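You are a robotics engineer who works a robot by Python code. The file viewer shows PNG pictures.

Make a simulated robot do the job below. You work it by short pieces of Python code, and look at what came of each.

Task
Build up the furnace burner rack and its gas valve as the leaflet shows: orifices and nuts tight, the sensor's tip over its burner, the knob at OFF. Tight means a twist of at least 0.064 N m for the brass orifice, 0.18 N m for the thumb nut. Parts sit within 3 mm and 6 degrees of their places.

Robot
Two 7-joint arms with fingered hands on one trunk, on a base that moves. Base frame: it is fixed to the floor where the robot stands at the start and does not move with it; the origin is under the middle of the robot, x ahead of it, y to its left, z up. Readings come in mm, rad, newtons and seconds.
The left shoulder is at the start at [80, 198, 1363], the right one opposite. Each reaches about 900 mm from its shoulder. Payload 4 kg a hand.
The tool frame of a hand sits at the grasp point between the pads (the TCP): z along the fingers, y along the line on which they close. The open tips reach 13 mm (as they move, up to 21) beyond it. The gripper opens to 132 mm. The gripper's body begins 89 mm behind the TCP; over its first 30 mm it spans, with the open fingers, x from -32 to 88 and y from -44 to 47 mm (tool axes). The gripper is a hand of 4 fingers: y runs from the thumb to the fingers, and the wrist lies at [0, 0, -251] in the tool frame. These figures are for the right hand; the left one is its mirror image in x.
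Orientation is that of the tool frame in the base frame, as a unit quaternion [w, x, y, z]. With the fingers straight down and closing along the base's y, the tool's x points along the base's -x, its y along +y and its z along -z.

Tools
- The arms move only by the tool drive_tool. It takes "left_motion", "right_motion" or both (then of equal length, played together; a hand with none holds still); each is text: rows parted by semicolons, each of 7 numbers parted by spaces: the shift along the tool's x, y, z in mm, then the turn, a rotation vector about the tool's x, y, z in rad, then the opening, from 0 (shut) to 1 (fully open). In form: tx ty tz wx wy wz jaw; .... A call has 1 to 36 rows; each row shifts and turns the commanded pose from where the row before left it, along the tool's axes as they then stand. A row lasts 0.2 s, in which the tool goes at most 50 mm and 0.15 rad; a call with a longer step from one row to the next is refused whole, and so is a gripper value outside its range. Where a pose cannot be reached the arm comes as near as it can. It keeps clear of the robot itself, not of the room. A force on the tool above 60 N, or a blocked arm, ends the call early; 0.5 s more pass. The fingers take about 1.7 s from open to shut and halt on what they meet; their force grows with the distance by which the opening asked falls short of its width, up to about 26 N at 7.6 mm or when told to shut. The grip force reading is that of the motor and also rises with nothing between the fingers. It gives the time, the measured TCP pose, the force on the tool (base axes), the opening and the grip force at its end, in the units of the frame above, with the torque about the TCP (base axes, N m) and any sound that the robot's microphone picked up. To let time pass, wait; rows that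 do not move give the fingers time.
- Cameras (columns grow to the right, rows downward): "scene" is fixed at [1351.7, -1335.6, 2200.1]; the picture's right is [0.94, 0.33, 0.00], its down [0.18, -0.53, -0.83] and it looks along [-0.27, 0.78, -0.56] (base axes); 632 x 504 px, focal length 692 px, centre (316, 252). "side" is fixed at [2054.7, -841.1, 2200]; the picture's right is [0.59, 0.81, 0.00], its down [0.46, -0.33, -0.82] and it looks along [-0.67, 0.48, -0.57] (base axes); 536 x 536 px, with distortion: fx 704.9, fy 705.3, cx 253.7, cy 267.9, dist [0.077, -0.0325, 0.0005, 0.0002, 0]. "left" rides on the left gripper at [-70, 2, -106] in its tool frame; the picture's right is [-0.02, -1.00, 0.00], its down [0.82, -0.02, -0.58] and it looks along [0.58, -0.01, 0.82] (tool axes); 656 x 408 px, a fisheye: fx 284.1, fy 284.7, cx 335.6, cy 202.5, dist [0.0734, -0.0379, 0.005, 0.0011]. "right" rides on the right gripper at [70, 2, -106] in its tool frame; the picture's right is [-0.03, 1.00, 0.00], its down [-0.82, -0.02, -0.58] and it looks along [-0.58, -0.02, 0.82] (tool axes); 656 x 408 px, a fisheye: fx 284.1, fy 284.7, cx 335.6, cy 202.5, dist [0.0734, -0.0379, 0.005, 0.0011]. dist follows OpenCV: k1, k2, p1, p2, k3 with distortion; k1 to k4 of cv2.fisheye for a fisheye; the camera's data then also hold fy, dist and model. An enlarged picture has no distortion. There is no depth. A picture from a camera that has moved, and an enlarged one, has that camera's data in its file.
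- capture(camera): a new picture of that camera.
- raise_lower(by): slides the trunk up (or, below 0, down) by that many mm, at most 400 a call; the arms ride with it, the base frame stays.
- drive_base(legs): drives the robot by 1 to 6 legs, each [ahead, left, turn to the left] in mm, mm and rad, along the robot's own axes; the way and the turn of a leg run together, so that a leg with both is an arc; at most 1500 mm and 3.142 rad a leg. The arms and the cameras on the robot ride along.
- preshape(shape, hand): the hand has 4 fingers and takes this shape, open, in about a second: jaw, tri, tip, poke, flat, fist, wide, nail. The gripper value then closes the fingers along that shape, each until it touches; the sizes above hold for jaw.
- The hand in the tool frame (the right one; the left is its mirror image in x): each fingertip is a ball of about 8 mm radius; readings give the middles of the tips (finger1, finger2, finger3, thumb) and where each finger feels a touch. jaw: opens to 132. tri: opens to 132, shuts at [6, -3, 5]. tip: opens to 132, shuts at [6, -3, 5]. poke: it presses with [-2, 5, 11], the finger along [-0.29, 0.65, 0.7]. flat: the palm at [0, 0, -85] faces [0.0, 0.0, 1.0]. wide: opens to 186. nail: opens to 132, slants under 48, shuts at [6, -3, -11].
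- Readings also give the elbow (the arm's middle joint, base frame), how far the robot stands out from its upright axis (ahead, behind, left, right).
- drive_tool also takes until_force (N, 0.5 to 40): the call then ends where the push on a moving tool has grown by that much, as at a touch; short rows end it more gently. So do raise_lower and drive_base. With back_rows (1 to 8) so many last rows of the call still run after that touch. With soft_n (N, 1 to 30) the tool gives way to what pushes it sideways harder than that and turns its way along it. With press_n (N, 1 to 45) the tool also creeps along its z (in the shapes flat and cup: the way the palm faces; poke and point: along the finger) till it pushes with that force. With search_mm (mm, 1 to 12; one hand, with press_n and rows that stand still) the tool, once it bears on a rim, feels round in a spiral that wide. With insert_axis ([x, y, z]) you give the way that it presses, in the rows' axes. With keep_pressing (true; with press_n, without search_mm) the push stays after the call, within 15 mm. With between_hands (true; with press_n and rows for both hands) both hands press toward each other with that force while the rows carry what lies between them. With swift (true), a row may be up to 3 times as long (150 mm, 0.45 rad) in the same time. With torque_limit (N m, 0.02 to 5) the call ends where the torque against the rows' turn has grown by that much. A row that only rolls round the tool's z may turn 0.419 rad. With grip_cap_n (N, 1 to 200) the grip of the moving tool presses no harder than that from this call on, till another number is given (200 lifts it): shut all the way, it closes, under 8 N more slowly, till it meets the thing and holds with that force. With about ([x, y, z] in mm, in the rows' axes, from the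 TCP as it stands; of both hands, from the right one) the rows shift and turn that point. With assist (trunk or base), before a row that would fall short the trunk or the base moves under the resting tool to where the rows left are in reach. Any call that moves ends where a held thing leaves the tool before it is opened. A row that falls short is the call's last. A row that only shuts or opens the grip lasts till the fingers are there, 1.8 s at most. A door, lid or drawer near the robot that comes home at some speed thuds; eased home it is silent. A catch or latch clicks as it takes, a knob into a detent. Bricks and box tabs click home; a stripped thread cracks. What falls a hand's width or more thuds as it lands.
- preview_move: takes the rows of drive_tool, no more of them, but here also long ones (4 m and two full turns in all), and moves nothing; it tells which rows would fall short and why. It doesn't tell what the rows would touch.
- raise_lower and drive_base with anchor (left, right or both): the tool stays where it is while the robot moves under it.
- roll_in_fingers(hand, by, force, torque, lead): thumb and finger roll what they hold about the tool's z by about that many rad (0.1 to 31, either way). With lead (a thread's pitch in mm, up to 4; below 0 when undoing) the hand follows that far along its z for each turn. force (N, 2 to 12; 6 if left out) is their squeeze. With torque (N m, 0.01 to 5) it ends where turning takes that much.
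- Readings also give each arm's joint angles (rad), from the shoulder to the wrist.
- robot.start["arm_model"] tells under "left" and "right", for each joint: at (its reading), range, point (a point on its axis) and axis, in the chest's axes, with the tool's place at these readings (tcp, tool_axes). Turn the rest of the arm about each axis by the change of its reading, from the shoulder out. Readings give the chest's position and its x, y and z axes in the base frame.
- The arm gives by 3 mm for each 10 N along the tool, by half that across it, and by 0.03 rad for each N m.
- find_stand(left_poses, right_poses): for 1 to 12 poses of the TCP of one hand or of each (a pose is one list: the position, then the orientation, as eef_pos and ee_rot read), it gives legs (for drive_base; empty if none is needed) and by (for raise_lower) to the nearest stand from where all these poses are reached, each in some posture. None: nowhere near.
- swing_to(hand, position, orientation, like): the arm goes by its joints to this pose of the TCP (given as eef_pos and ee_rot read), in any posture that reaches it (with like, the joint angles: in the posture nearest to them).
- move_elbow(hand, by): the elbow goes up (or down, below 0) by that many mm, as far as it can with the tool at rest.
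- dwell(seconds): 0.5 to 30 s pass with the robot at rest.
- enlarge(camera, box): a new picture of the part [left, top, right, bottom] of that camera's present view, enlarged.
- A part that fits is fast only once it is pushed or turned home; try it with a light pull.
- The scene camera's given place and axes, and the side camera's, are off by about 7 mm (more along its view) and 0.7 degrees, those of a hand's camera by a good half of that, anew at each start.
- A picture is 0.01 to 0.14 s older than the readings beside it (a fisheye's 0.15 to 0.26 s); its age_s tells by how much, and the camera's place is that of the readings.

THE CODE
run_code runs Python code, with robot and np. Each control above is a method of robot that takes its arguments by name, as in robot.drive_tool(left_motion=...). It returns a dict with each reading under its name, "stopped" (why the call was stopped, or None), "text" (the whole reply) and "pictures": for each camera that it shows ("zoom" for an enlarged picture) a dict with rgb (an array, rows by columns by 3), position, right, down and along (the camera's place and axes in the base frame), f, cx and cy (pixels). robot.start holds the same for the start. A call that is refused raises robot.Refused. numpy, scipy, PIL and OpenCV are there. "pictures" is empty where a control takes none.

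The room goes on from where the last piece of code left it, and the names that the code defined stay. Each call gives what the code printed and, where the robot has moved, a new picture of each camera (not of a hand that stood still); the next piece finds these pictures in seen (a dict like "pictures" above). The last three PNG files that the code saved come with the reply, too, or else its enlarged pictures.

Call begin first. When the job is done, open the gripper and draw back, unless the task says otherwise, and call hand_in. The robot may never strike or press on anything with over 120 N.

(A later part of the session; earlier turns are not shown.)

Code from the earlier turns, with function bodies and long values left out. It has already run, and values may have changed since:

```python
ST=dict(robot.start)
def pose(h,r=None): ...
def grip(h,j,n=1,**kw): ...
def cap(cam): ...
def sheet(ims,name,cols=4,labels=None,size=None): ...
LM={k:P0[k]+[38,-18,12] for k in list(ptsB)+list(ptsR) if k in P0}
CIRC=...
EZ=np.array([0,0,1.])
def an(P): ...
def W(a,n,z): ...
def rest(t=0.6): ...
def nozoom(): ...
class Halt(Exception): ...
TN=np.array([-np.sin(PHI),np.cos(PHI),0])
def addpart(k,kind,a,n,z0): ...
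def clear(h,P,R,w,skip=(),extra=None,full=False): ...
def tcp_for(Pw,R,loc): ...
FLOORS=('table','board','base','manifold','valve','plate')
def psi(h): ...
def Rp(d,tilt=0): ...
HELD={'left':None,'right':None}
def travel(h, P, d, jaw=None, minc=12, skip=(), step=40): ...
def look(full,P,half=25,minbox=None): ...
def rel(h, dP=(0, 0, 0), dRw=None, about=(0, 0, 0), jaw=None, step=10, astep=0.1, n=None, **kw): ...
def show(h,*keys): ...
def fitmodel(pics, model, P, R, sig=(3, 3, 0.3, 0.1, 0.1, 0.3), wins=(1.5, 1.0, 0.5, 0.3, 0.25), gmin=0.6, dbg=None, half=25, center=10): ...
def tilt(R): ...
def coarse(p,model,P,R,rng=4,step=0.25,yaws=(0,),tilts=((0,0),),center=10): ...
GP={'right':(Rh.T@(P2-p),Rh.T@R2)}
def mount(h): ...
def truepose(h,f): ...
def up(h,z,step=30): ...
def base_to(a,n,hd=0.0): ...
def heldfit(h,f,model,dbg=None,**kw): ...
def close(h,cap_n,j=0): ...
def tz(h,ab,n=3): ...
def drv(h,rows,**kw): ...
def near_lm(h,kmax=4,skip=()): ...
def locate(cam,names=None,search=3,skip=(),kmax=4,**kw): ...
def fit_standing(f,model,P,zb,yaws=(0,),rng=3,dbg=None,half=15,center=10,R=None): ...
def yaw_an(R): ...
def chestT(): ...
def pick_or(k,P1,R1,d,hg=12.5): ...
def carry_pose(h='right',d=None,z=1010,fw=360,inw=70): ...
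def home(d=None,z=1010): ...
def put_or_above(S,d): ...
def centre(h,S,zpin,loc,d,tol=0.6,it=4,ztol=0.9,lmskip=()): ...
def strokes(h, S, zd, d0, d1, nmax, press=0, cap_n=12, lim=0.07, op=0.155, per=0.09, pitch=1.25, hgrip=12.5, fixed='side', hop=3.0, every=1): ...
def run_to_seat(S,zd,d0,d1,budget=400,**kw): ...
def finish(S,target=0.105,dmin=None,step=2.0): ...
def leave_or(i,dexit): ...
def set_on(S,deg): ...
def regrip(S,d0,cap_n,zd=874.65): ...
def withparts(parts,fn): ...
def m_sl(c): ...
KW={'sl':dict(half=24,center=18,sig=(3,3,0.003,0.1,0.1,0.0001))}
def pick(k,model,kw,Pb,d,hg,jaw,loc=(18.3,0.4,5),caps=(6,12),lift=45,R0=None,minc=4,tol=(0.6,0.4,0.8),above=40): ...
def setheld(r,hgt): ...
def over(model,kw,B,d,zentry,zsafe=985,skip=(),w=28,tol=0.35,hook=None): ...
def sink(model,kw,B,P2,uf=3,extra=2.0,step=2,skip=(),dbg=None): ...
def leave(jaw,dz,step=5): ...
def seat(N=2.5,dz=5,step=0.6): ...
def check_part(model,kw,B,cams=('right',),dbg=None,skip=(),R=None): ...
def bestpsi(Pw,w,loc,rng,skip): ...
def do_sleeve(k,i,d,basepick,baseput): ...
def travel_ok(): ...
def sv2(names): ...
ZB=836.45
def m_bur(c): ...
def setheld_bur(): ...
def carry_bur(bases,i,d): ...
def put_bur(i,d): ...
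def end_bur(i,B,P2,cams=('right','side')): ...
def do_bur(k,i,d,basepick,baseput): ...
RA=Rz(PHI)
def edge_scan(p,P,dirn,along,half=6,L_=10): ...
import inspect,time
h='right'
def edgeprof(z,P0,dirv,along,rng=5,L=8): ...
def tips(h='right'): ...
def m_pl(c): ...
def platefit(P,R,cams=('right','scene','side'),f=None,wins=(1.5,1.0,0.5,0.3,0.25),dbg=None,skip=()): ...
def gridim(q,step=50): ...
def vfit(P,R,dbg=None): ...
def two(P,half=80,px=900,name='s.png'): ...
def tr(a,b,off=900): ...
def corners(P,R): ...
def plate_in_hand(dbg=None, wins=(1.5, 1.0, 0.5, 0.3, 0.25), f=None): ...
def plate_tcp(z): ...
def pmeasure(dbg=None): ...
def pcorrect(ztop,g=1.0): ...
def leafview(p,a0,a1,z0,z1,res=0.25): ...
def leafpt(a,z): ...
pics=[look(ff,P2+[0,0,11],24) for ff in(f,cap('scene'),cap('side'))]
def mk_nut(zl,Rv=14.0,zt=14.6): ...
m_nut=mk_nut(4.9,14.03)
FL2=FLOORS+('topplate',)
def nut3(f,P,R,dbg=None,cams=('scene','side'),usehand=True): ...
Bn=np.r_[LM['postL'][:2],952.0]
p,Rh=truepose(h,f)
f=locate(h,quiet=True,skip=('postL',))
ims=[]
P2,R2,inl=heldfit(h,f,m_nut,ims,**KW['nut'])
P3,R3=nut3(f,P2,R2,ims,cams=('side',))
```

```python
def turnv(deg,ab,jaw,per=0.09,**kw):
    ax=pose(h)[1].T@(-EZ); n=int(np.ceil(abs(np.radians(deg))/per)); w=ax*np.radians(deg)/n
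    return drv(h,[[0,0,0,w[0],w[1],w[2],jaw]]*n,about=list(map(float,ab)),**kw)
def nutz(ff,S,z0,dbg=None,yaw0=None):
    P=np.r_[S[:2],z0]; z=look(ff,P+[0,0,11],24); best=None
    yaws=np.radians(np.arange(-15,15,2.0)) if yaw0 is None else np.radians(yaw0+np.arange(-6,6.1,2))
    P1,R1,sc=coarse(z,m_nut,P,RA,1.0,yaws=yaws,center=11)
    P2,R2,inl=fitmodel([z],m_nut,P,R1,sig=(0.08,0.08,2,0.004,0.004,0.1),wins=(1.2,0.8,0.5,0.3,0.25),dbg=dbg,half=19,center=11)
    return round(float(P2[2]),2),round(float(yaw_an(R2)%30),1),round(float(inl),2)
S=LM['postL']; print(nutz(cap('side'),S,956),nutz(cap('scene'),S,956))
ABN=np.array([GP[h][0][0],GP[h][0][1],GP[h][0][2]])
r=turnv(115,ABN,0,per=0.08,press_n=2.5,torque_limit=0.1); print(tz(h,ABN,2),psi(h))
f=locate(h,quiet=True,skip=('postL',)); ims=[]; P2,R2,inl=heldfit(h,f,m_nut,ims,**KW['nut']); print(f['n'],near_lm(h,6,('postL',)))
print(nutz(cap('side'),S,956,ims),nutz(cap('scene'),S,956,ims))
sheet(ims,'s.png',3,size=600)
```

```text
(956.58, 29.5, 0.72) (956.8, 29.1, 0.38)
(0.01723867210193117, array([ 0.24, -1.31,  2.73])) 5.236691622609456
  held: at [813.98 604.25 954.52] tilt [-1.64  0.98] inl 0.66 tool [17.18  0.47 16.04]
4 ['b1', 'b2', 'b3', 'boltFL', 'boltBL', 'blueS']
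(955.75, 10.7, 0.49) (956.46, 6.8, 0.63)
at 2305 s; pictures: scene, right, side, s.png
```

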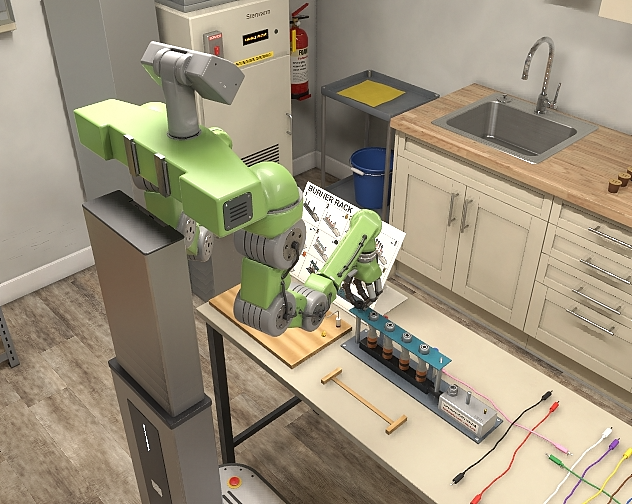

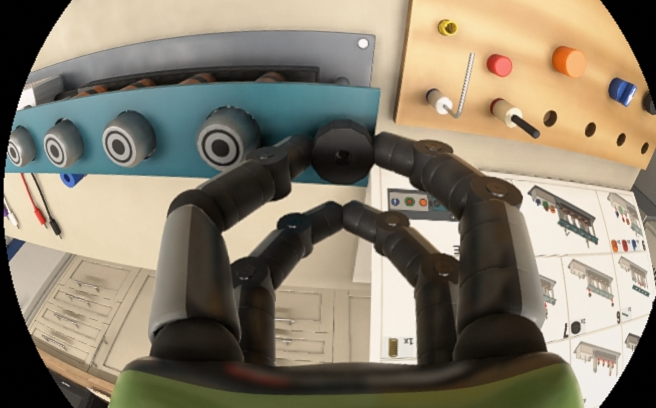

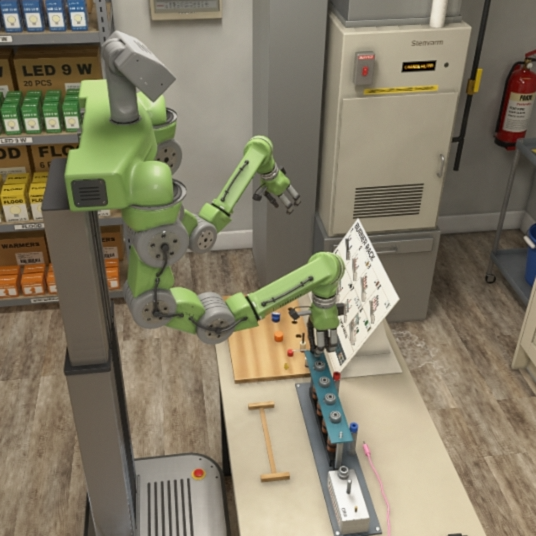

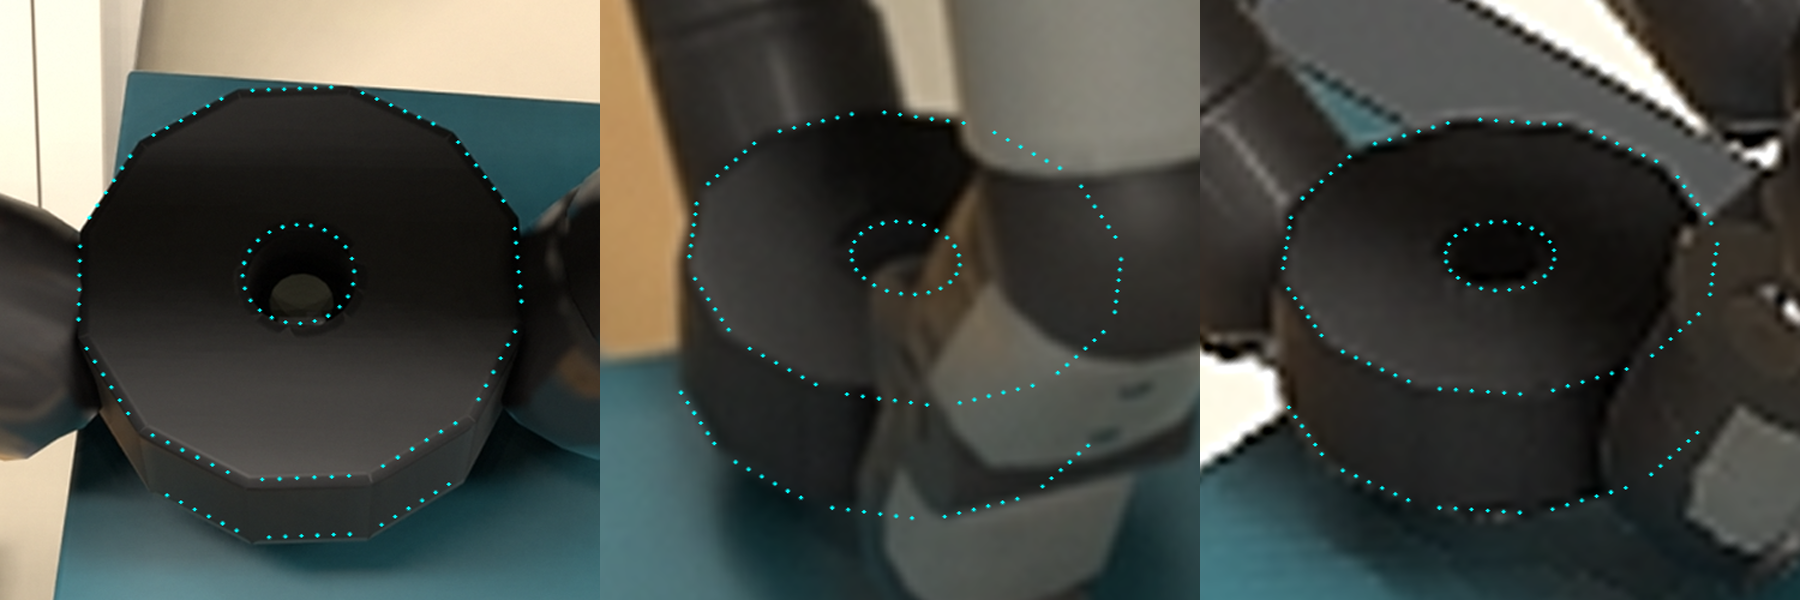

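```python
OPN=0.275; LOCN=np.array([18.3,0.7,5.0])
def backswing(d0,op=OPN,hop=3.0):
    back=np.radians((d0-psi(h)+180)%360-180)
    if back<-0.5: back+=2*np.pi
    n=max(1,int(np.ceil(abs(back)/0.12))); r=drv(h,[[0,0,-hop,0,0,0,op]]+[[0,0,0,0,0,-back/n,op]]*n,about=list(LOCN),until_force=5)
    if r['stopped']: raise Halt('touch in back swing')
def nregrip(S,zb,d0,cap_n,skip,cam='side'):
    grip(h,OPN); rest(0.5); HELD[h]=None; backswing(d0); rest(0.5)
    zc,yw,inl=nutz(cap(cam),S,zb); f=locate(h,quiet=True,skip=skip,kmax=3); zh,yh,ih=nutz(f,S,zb)
    if inl>0.6 and abs(zc-zb)<1.2: zb=zb+0.7*(zc-zb)
    yw2=yh if ih>0.55 else yw; d=d0+((yw2-d0+20)%30-20)
    f=centre(h,S,zb+11.2,LOCN,d,tol=0.5,ztol=0.7,lmskip=skip); close(h,cap_n)
    print('  regrip: z',(zc,yw,inl),'hand',(zh,yh,ih),'psi %.1f'%psi(h),'e',f['e'],'n',f['n']); return zb
def nstrokes(S,zb,d0,d1,nmax,skip,press=2.0,cap_n=10,lim=0.1,pitch=1.0,cam='side'):
    for i in range(nmax):
        zb=nregrip(S,zb,d0,cap_n,skip,cam); ps0=psi(h); kw=dict(press_n=press) if press else {}
        r=turnv((ps0-d1)%360,[18.3,0.9,10],0,per=0.09,torque_limit=lim,**kw); t,F=tz(h,[18.3,0.9,10],2); done=(ps0-psi(h))%360; zb-=pitch*done/360
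        print('stroke',i,'turned %.0f torque %.3f'%(done,t),F,'zb %.2f'%zb,'t',ST['time_s'])
        if r['stopped'] or t>0.06: return zb,True
    return zb,False
t0=time.time(); zb,tight=nstrokes(S,956.2,140,5,3,('postL',)); print(time.time()-t0); nozoom()
```

```text
regrip: z (956.28, 8.8, 0.67) hand (955.35, 6.6, 0.94) psi 127.0 e [-0.36  0.33  0.28] n 2
stroke 0 turned 122 torque 0.027 [-1.93 -1.91  2.72] zb 955.92 t 2323.6
  regrip: z (955.93, 4.8, 0.55) hand (955.23, 6.5, 0.93) psi 127.0 e [-0.06  0.07 -1.06] n 2
stroke 1 turned 122 torque 0.042 [-2.53 -0.92  1.64] zb 955.58 t 2344.2
  regrip: z (955.6, 6.9, 0.6) hand (955.21, 6.2, 0.91) psi 126.4 e [ 0.2   0.   -0.51] n 2
stroke 2 turned 122 torque 0.030 [-2.17 -1.24  1.57] zb 955.24 t 2364.2
260.656254529953
at 2364 s; pictures: scene, side, n.png
```

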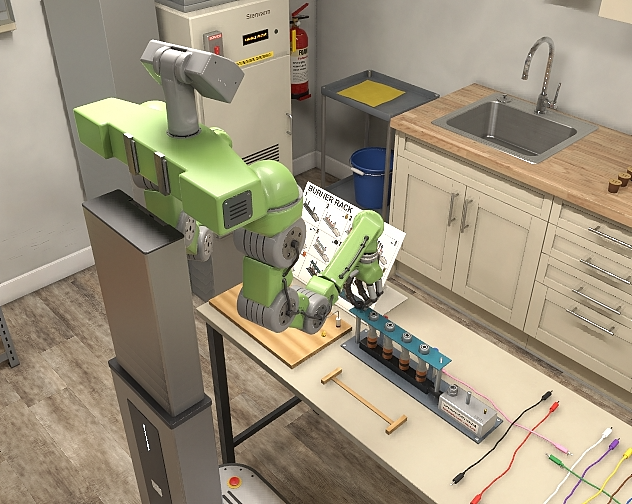

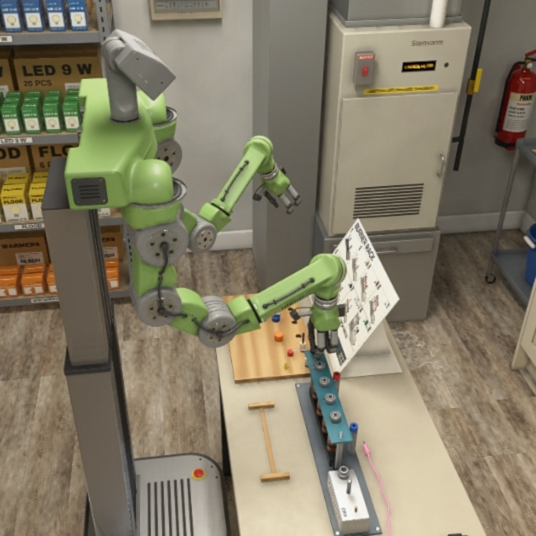

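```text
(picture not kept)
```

```python
t0=time.time(); zb,tight=nstrokes(S,zb,152,0,4,('postL',),press=1.5); print(time.time()-t0,tight); print(ST['right_joint angles']); nozoom()
```

```text
regrip: z (955.25, 7.3, 0.4) hand (954.91, 6.8, 0.86) psi 156.0 e [ 0.07 -0.37 -0.08] n 3
stroke 0 turned 156 torque 0.017 [-1.49  0.15  1.04] zb 954.81 t 2383.4
  regrip: z (954.92, 8.0, 0.36) hand (954.76, 0.6, 0.71) psi 150.6 e [0.   0.18 0.04] n 3
stroke 1 turned 151 torque 0.043 [ 0.37 -0.08  1.72] zb 954.39 t 2405.1
  regrip: z (954.21, 6.6, 0.41) hand (954.1, 1.6, 0.87) psi 152.1 e [ 0.28 -0.17 -0.61] n 3
stroke 2 turned 152 torque 0.009 [ 0.31 -0.36  2.06] zb 953.96 t 2425.8
  regrip: z (954.04, 28.7, 0.44) hand (953.72, 1.2, 0.86) psi 151.7 e [ 0.46 -0.04  0.04] n 3
stroke 3 turned 152 torque 0.012 [-2.28  0.66  1.22] zb 953.54 t 2444.4
314.2112281322479 False
[-0.236, -0.037, 0.628, 1.379, 2.094, 2.578, 0.771]
at 2444 s; pictures: scene, right, side, n.png
```

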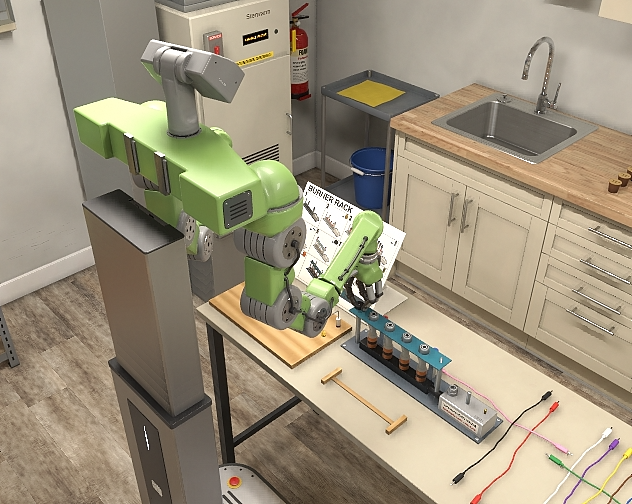

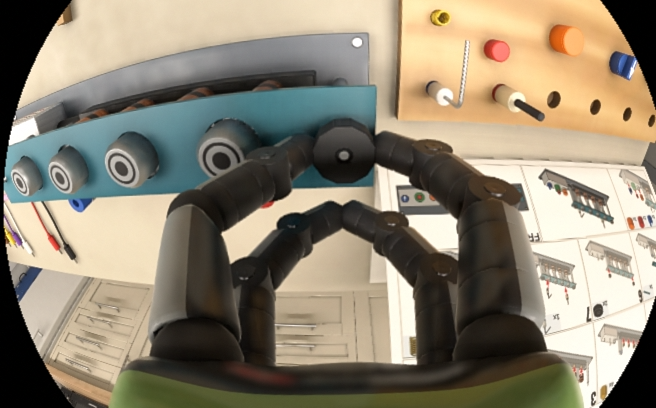

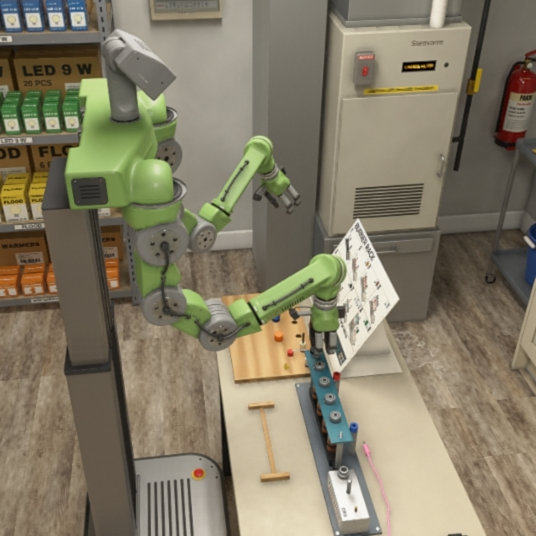

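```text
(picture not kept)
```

```python
print(an(ST['right_elbow']) if 'right_elbow' in ST else [k for k in ST if 'elbow' in k])
t0=time.time(); zb,tight=nstrokes(S,zb,152,0,4,('postL',),press=1.5); print(time.time()-t0,tight); print(ST['right_joint angles'],psi(h)); nozoom()
```

```text
[ 884.72  331.82 1133.3 ]
  regrip: z (953.54, 4.6, 0.48) hand (953.22, 0.9, 0.9) psi 151.2 e [ 0.36 -0.05 -0.17] n 3
stroke 0 turned 151 torque 0.015 [-1.86  0.9   1.6 ] zb 953.12 t 2463.6
  regrip: z (952.97, 5.9, 0.4) hand (952.77, 1.5, 0.84) psi 151.8 e [-0.17  0.14 -0.17] n 3
stroke 1 turned 152 torque 0.034 [-3.05 -1.99  1.16] zb 952.70 t 2484.0
  regrip: z (952.51, 2.0, 0.37) hand (952.43, 1.3, 0.86) psi 151.4 e [ 0.18 -0.42  0.44] n 3
  STOP: stopped in row 26 (right hand): the torque grew by the amount asked; the commanded pose is now the measured on
stroke 2 turned 124 torque 0.117 [-2.89  0.25  1.81] zb 952.35 t 2503.6
203.16791319847107 True
[-0.253, -0.049, 0.668, 1.335, 2.11, 2.567, 0.318] 27.282331596879697
at 2504 s; pictures: scene, right, side, n.png
```

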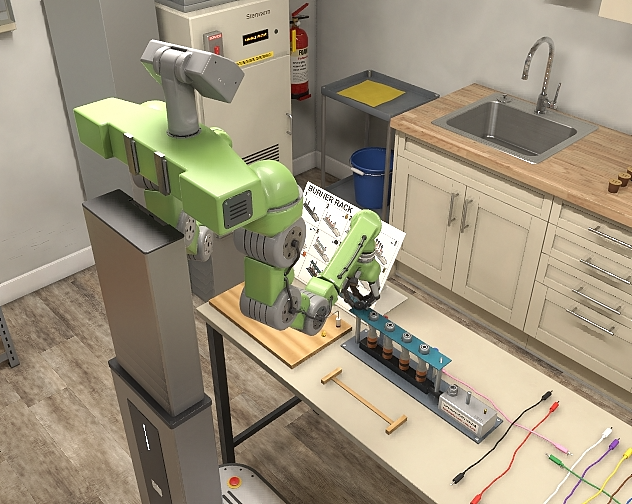

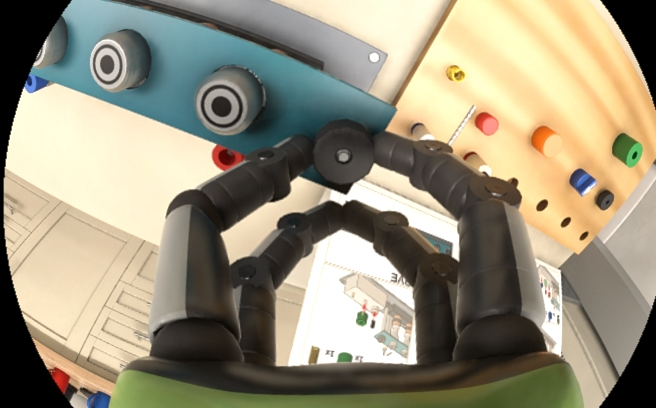

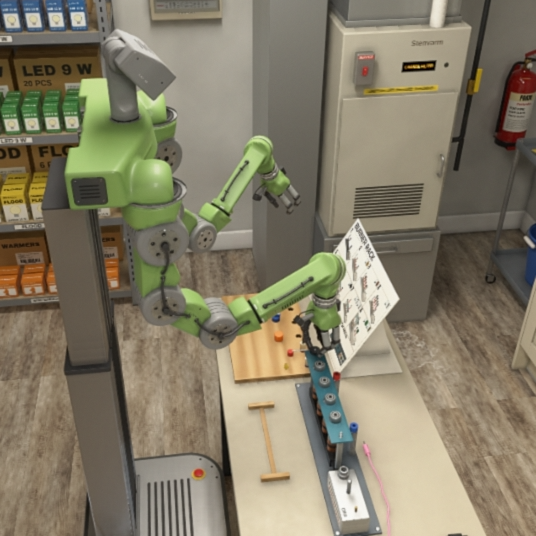

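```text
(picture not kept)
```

```python
ABT=[18.3,0.9,10]
def nfinish(S,zb,skip,target=0.26,step=3.0,nmax=12):
    for i in range(nmax):
        t,F=tz(h,ABT,4); f=locate(h,quiet=True,skip=skip,kmax=3); print('psi %.1f torque %.3f'%(psi(h),t),F,'nut',nutz(f,S,zb),'gf',ST['right_gripper_force'])
        if t>target: break
        turnv(step if t<target-0.06 else step*0.6,ABT,0,per=0.02,torque_limit=0.12)
    return t
zb=nregrip(S,952.35,110,20,('postL',))
t=nfinish(S,zb,('postL',)); nozoom()
```

```text
regrip: z (952.42, 5.7, 0.71) hand (952.47, 5.6, 0.97) psi 95.7 e [-0.15 -0.2   0.11] n 2
psi 95.7 torque -0.017 [-0.05  0.5  -0.01] nut (952.81, 5.4, 0.79) gf 20.7
psi 92.8 torque 0.076 [ 0.54 -0.46  0.17] nut (953.16, 5.7, 0.65) gf 19.8
psi 89.9 torque 0.135 [ 0.54 -0.83  0.15] nut (952.34, 4.0, 0.67) gf 19.9
psi 87.2 torque 0.150 [ 0.47 -0.19  0.1 ] nut (951.18, 1.5, 0.69) gf 19.7
psi 84.1 torque 0.170 [ 0.79 -1.11  0.13] nut (952.19, 29.2, 0.78) gf 19.9
psi 81.2 torque 0.166 [ 0.43 -0.27  0.07] nut (952.66, 25.3, 0.72) gf 19.8
psi 77.9 torque 0.180 [ 0.54 -0.83  0.05] nut (953.22, 23.3, 0.81) gf 20.2
psi 75.1 torque 0.170 [ 0.77 -0.25 -0.15] nut (952.74, 21.1, 0.8) gf 19.5
psi 72.2 torque 0.195 [ 0.46 -0.32 -0.19] nut (952.5, 19.1, 0.78) gf 20.7
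psi 69.1 torque 0.205 [ 0.85 -0.25  0.07] nut (952.85, 15.8, 0.81) gf 20.3
psi 67.5 torque 0.200 [ 0.82 -0.36  0.16] nut (953.05, 14.1, 0.8) gf 20.2
psi 64.2 torque 0.214 [ 0.8  -0.7   0.13] nut (952.96, 11.6, 0.82) gf 19.9
at 2553 s; pictures: scene, right, side, n.png
```

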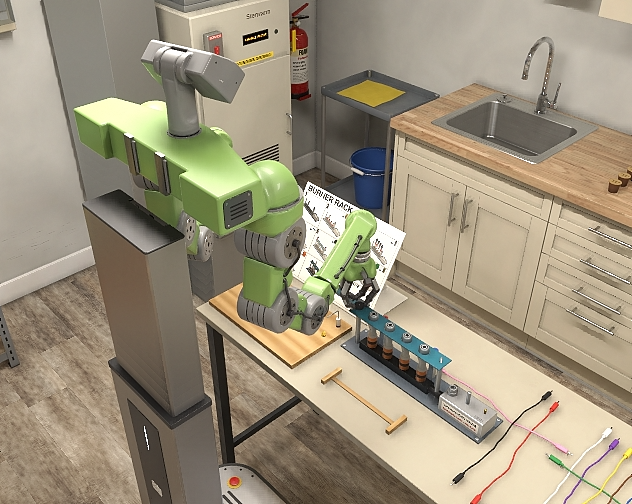

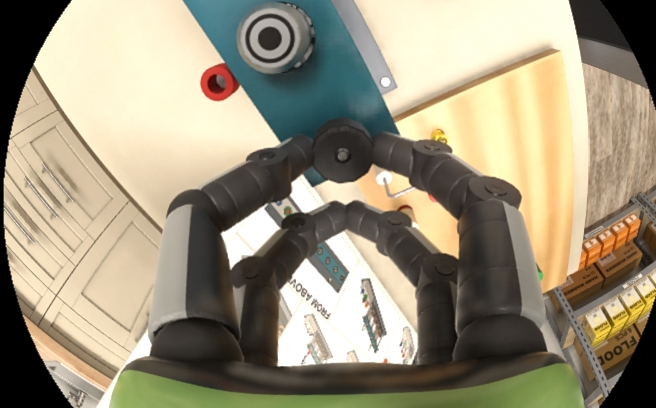

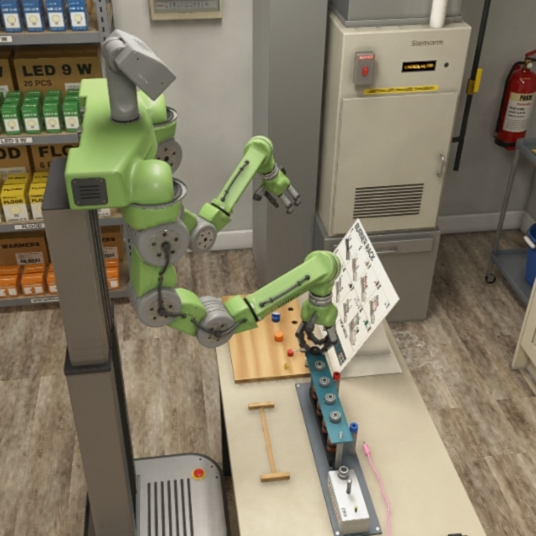

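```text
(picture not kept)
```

```python
t=nfinish(S,zb,('postL',),target=0.265,step=9,nmax=5)
print(tz(h,ABT,6)); nozoom()
```

```text
psi 62.4 torque 0.220 [ 0.73 -0.91  0.09] nut (952.64, 9.9, 0.8) gf 20.0
psi 57.2 torque 0.228 [-0.42 -2.25 -0.08] nut (952.69, 6.6, 0.78) gf 19.9
psi 51.9 torque 0.253 [-0.16 -1.37 -0.04] nut (952.7, 2.2, 0.73) gf 19.9
psi 46.1 torque 0.237 [-0.78  1.08 -0.  ] nut (952.43, 24.9, 0.86) gf 20.4
psi 41.0 torque 0.261 [ 0.92 -1.25  0.  ] nut (952.37, 21.9, 0.82) gf 19.5
(0.09399289133305455, array([ 2.31, -4.45,  0.07]))
at 2575 s; pictures: scene, right, side, n.png
```

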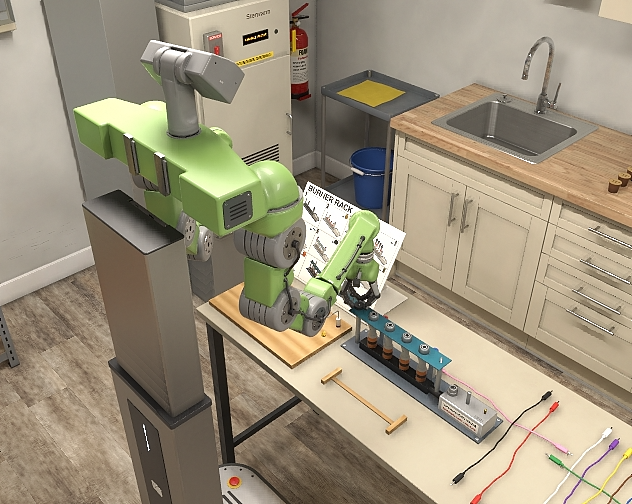

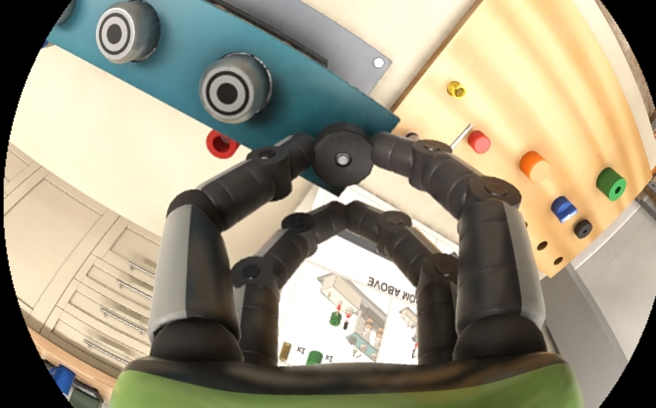

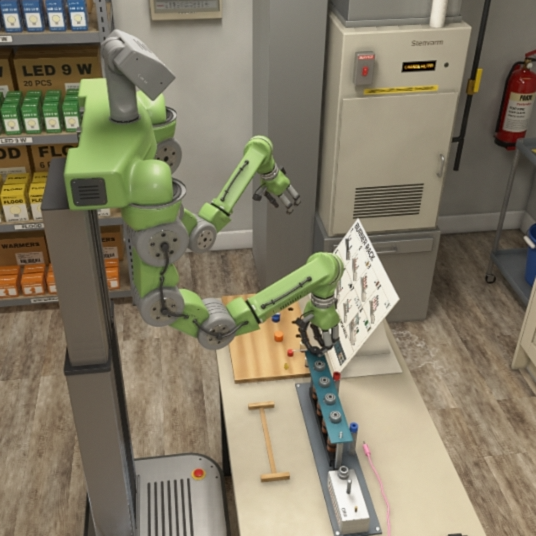

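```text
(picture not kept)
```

```python
f=locate(h,quiet=True,skip=('postL',),kmax=3); print(psi(h),nutz(f,S,952.3)); show(h,'fingertips')
zb=nregrip(S,952.3,110,24,('postL',))
for i in range(5):
    t,F=tz(h,ABT,4); f=locate(h,quiet=True,skip=('postL',),kmax=3); print('psi %.1f torque %.3f'%(psi(h),t),F,'nut',nutz(f,S,zb),'gf',ST['right_gripper_force'])
    if t>0.22 or i==4: break
    turnv(2.5,ABT,0,per=0.02,torque_limit=0.15)
nozoom()
```

```text
34.901395121679435 (952.11, 18.4, 0.89)
   force [-0.3, -5.6, -0.1] | ft_torque [0.01, 0.0, 0.04] | grip_width 15.0 | gripper_force 19.9 | fingertips [[17.6, 19.2, 4.3], [-18.5, 6.7, 4.5], [-18.2, -2.8, 4.0], [18.9, -18.5, 4.1]] | tcp [805.83 616.44 967.2 ] psi 34.9
   > right_mean force: [0.17, -6.4, -0.28]
   > right_touch: [[17.1, 13.8, 4.1], -, -, [18.0, -13.0, 3.9]]
   > stops so far: 2, the hardest at 62 N
  regrip: z (952.38, 19.1, 0.62) hand (951.62, 18.5, 0.96) psi 108.6 e [ 0.46 -0.19  0.13] n 2
psi 108.6 torque -0.012 [ 0.02  0.25 -0.2 ] nut (952.22, 18.4, 0.81) gf 23.6
psi 106.5 torque 0.046 [ 0.19 -0.46 -0.07] nut (952.83, 17.8, 0.7) gf 24.1
psi 104.2 torque 0.149 [-0.11 -0.67  0.01] nut (952.47, 18.1, 0.81) gf 23.7
psi 101.5 torque 0.242 [ 0.41 -0.86 -0.1 ] nut (952.58, 17.0, 0.68) gf 24.3
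at 2596 s; pictures: scene, right, side, n.png
```

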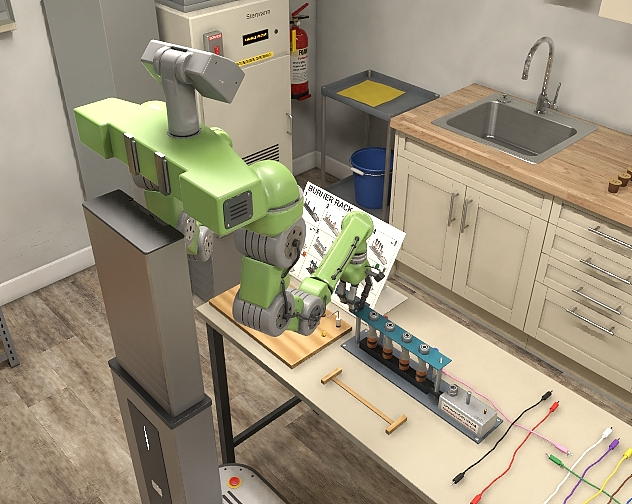

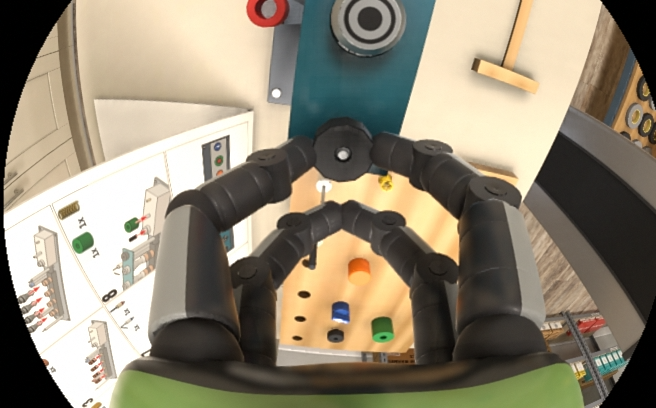

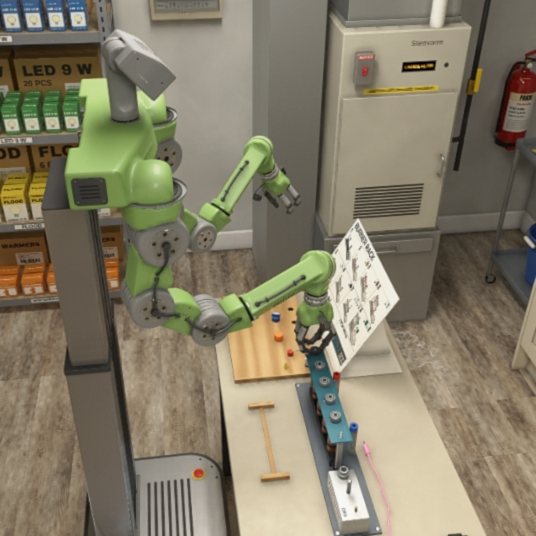

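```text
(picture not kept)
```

```python
leave(OPN,50); addpart('nutL','nut',813.96,603.35,952)
CIRC_OLD['postL']=CIRC.pop('postL')
travel(h,W(790,540,1015),90)
base_to(720,65); base_to(500,65)
fs=cap('scene'); fd=cap('side')
Pb=W(444.2,542.6,ZB)
travel(h,tcp_for(Pb+[0,0,110],Rp(90),LOCN),90,jaw=0.28); rest()
f=locate(h,quiet=True); print(f['n'],near_lm(h,6)); ims=[]
Pn,Rn,inl=fit_standing(f,m_nut,Pb,ZB,yaws=np.radians(np.arange(-15,15,2.5)),dbg=ims,half=19,center=11); print(an(Pn),yaw_an(Rn),inl)
y0=yaw_an(Rn)%30
print([(round(d),round(float(clear(h,tcp_for(Pb+[0,0,11],Rp(d),(18.3,0.4,5)),Rp(d),38,skip=FLOORS+('nutA',))[1]),1)) for d in y0+np.arange(-90,180,30)])
sheet(ims,'s.png')
```

```text
base [722.19  58.87   0.  ] -0.000 None
  base [500.87  69.76   0.  ] -0.001 None
2 ['green', 'h2', 'nutA']
[443.98 542.5  836.45] 17.920979153456535 0.9666666666666667
[(-72, 15.2), (-42, 1.9), (-12, 15.7), (18, 17.4), (48, 32.0), (78, 27.4), (108, 9.6), (138, 5.8), (168, -2.8)]
at 2609 s; pictures: scene, right, left, side, s.png
```

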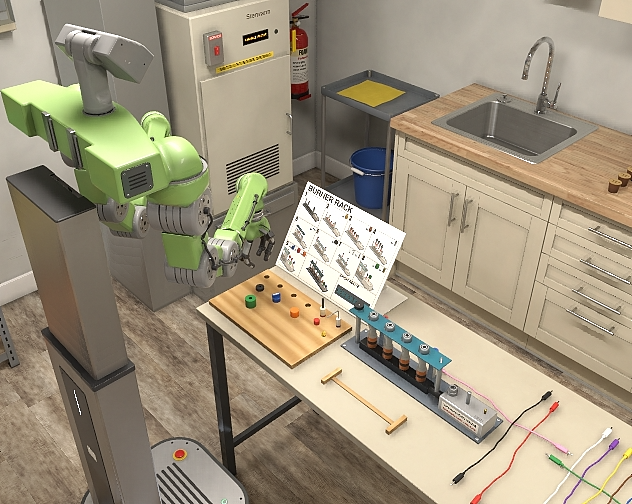

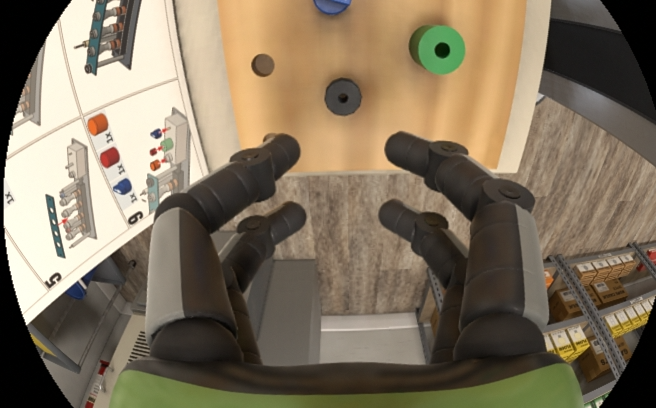

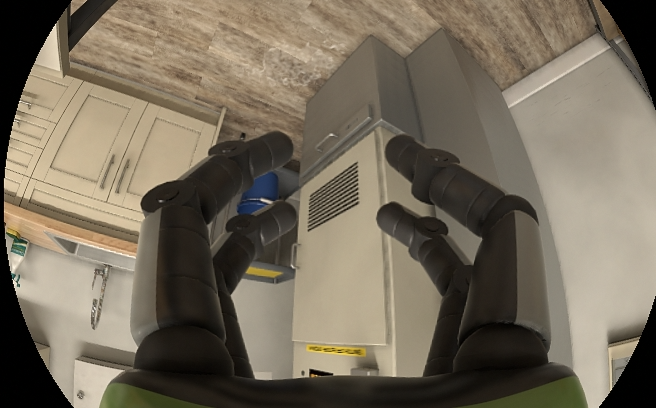

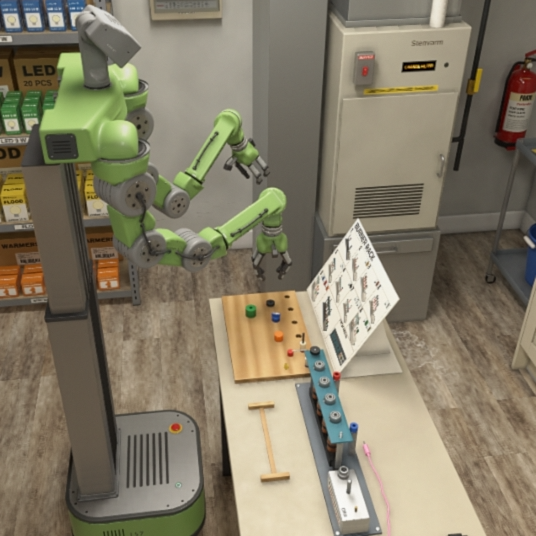

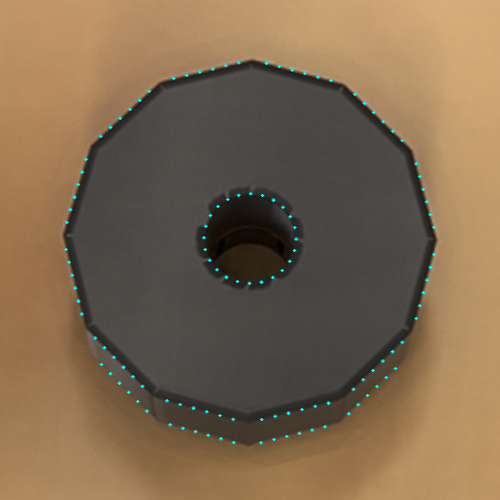

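```python
ims=pick('nutA',m_nut,KW['nut'],W(444.1,542.5,ZB),47.9,11.3,0.28,caps=(5,10),R0=Rn,minc=4)
f=locate(h,quiet=True); p,Rh=truepose(h,f); P3,R3=nut3(f,p+Rh@GP[h][0],Rh@GP[h][1],ims); print(Rh.T@(P3-p)); GP[h]=(Rh.T@(P3-p),Rh.T@R3)
sheet(ims,'s.png',5,size=380)
print(an(ST['left_eef_pos']))
```

```text
descent clearance ('knob', np.float64(32.16754357743801))
  servo it 1 e(tool) [0.49 0.56 0.34] ang [-1.59 -0.69 -2.93] n 3 OK
  servo it 4 e(tool) [ 0.48 -0.17 -0.26] ang [-1.2  -2.03 -4.45] n 3 OK
  before grip [18.54  0.21 16.04] inl 0.87
   force [0.2, 0.0, -0.1] | ft_torque [-0.01, -0.01, -0.04] | grip_width 12.0 | gripper_force 10.4 | tcp [430.42 555.74 849.9 ] psi 48.1
   > right_mean force: [0.0, 0.05, 0.1]
   > right_touch: [[17.9, 16.0, 5.0], -, -, [17.9, -10.2, 4.5]]
   > stops so far: 2, the hardest at 62 N
  held: at [442.23 540.9  881.06] tilt [-0.14 -0.7 ] inl 0.88 tool [18.35  2.45 16.03]
  nut3 [442.43 540.71 881.36] [-0.49 -0.19] inl 0.82
[18.63  2.46 15.74]
[  24.44  551.62 1085.4 ]
at 2627 s; pictures: scene, right, side, s.png
```

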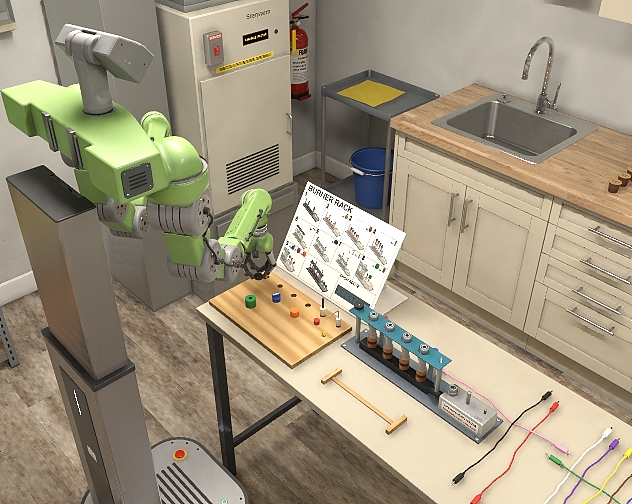

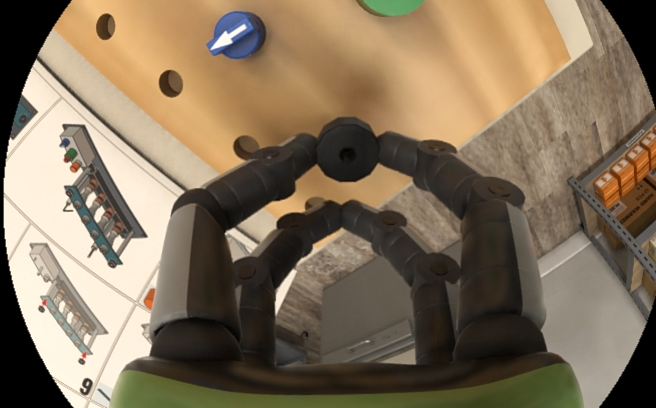

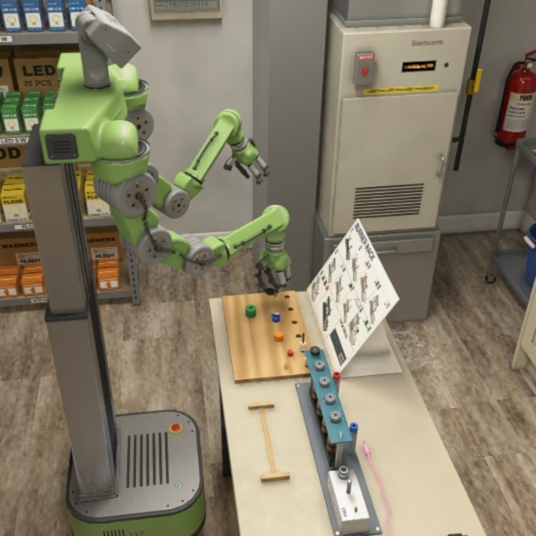

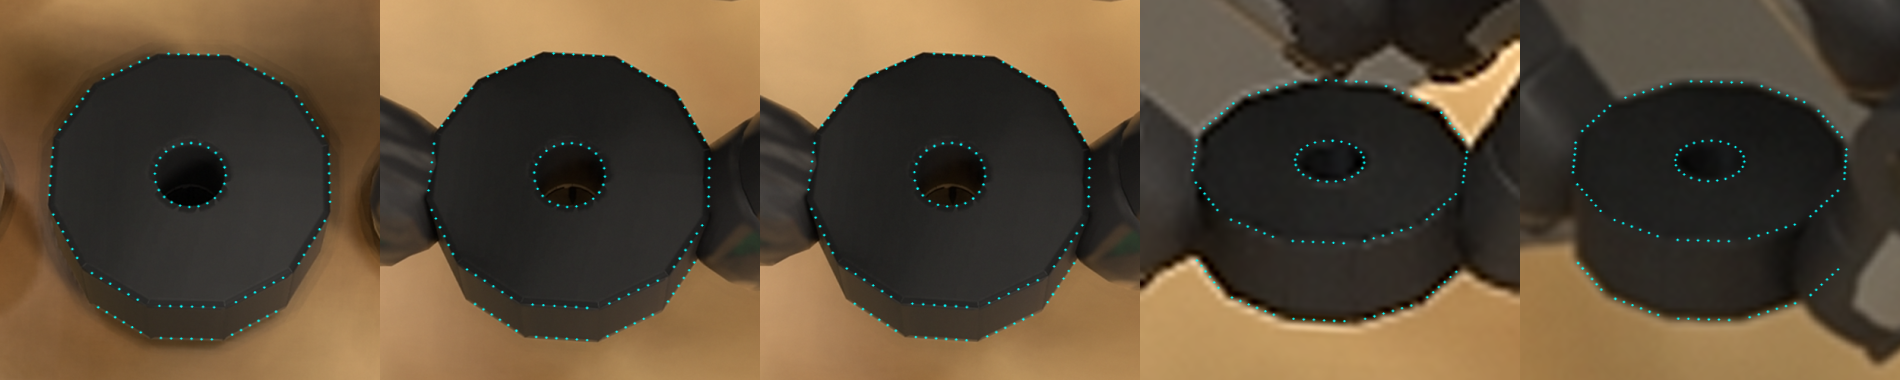

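```python
setheld(14,15); up(h,1000); travel(h,carry_pose(z=1025),0)
base_to(720,65); base_to(1000,135)
print(an(pose(h)[0]),ST['right_joint angles'],psi(h))
S=LM['postR']; Bn=np.r_[S[:2],952.0]
f,P2,ims=over(m_nut,KW['nut'],Bn,-20,967.5,zsafe=1000,skip=('topplate','postR'),w=36)
print(near_lm(h,6,('postR',)),f['n'],ST['right_joint angles'])
p,Rh=truepose(h,f); P3,R3=nut3(f,P2,Rh@GP[h][1],ims,usehand=False); print(an(P3-Bn))
sheet(ims,'s.png',3,size=600)
```

```text
base [716.88  62.91   0.  ] 0.002 None
  base [1001.64  134.1     0.  ] -0.005 None
[1132.12  495.93 1025.1 ] [-0.255, -0.808, 1.37, 1.426, 2.037, 2.646, 0.726] -0.42980612805149276
  travel err [-2.92 -0.09  1.26]
  held: at [1101.29  603.35 1002.79] tilt [ 0.36 -2.  ] inl 0.87 tool [18.37  2.24 15.73]
  lean [-0.61  1.67] clear ('b4', np.float64(4.923452015055217))
  servo it 1 e(tool) [-0.69 -0.4  -0.57] ang [-11.54  -1.33  -0.8 ] n 2 OK
  servo it 0 e(tool) [-0.22  0.21  0.78] ang [-10.29  -0.26  -0.77] n 3 OK
  held: at [1103.33  603.29  996.29] tilt [1.32 0.22] inl 0.80 tool [18.55  2.4  15.73]
  servo it 1 e(tool) [ 0.26  0.05 -0.1 ] ang [ 2.34 -9.   -0.02] n 3 OK
  held: at [1102.98  603.73  970.91] tilt [1.35 2.13] inl 0.79 tool [18.9   2.91 15.71]
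  servo it 3 e(tool) [-0.07 -0.24 -0.38] ang [ 5.74 -0.67  0.62] n 2 OK
  held: at [1103.56  603.41  970.62] tilt [-0.09  1.04] inl 0.76 tool [19.03  2.48 15.72]
['b4', 'b3', 'blueS', 'reg', 'boltFR'] 2 [-0.246, -0.188, 1.007, 1.103, 2.124, 2.477, 1.182]
  nut3 [1104.31  602.93  971.58] [-2.62  0.09] inl 0.48
[ 0.88 -0.73 19.58]
at 2647 s; pictures: scene, right, left, side, s.png
```

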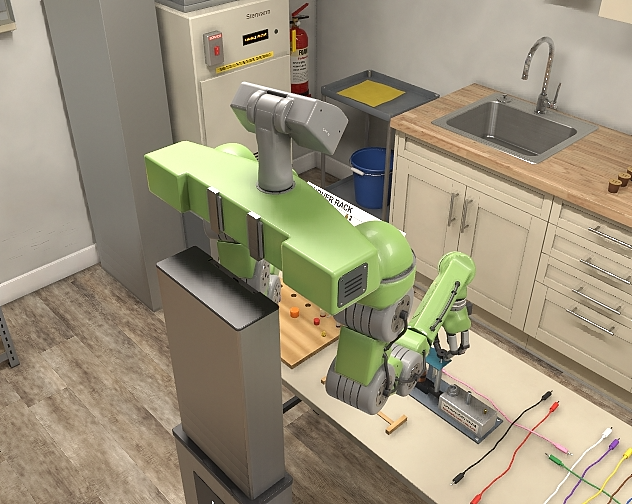

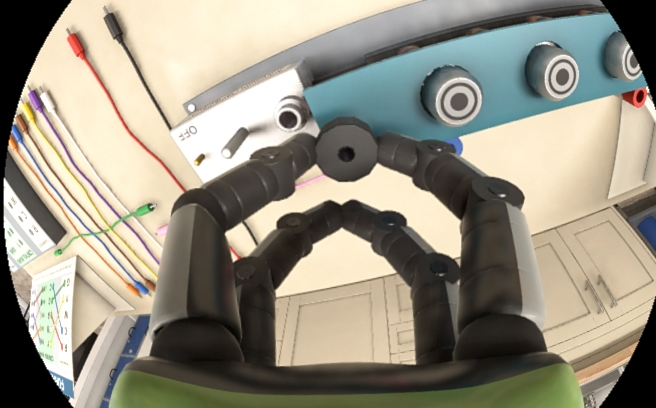

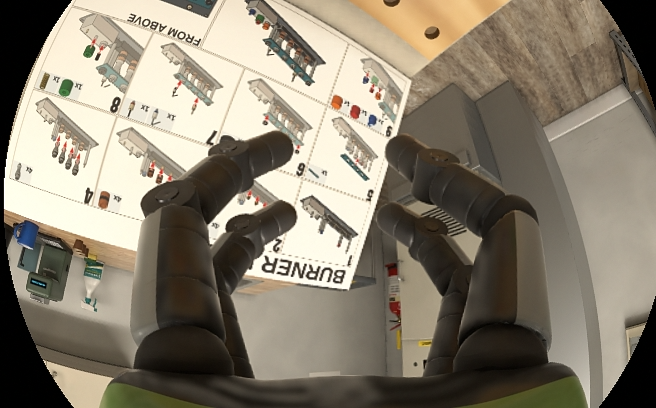

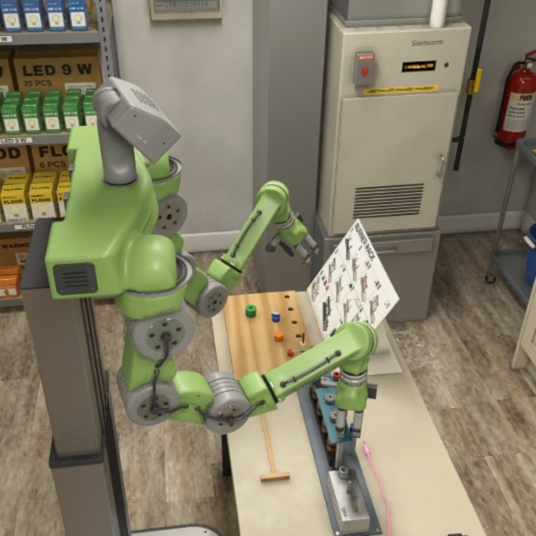

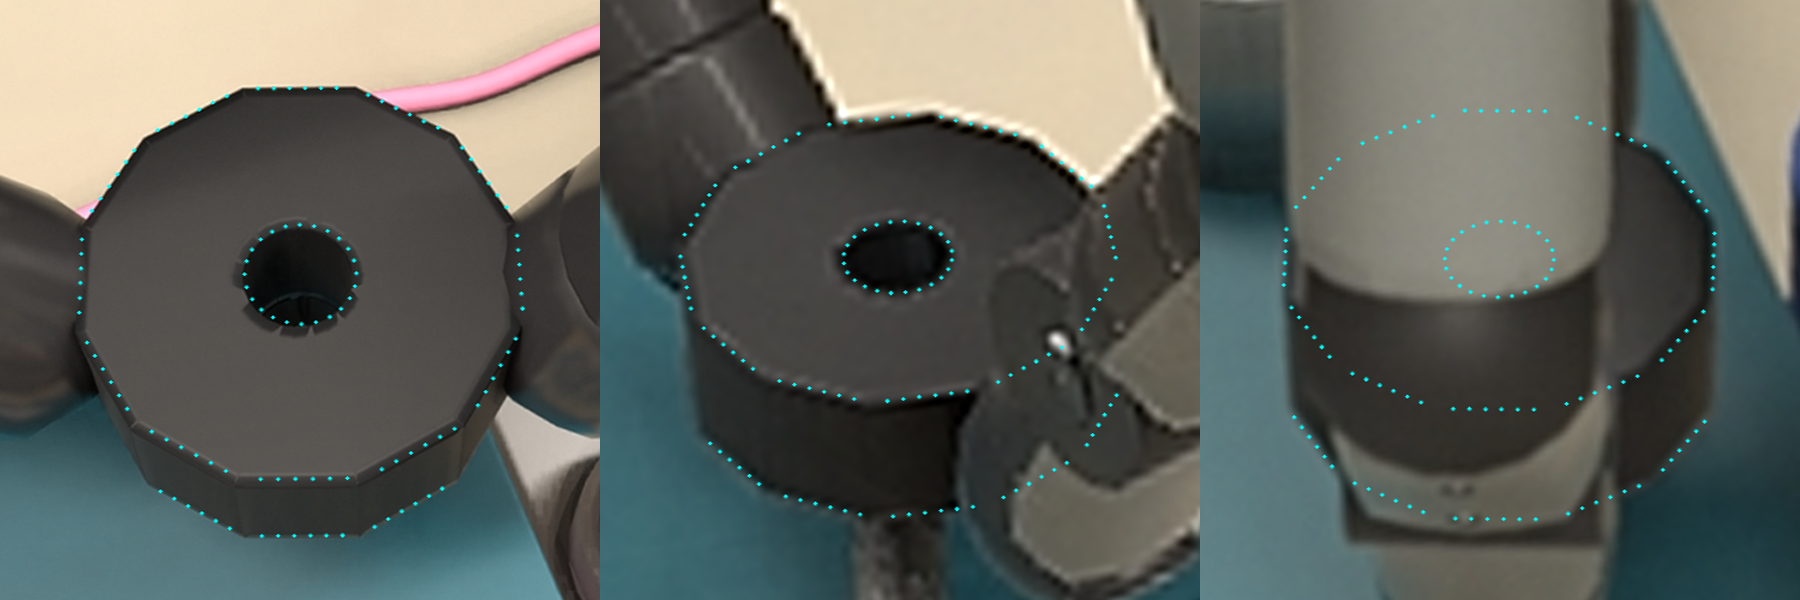

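```python
r=rel(h,[0,0,-17.5]+0.2*TN,step=0.8,until_force=2.0); rest(); print(an(ST['right_mean force']))
f=locate(h,quiet=True,skip=('postR',)); ims=[]; P2,R2,inl=heldfit(h,f,m_nut,ims,**KW['nut'])
P3,R3=nut3(f,P2,R2,ims,cams=('scene',)); print(an(P3-Bn)); print(nutz(cap('scene'),S,956.3))
sheet(ims,'s.png',3,size=600)
```

```text
STOP: stopped in row 9 (right hand): the force on the tool changed by as much as was asked; the commanded pose now l
[-1.09  0.52  0.39]
  held: at [1104.18  602.94  967.03] tilt [-0.52  0.24] inl 0.72 tool [18.83  2.56 15.72]
  nut3 [1104.19  602.83  967.29] [-0.64  0.22] inl 0.66
[ 0.76 -0.83 15.29]
(956.76, 11.3, 0.37)
at 2650 s; pictures: scene, right, side, s.png
```

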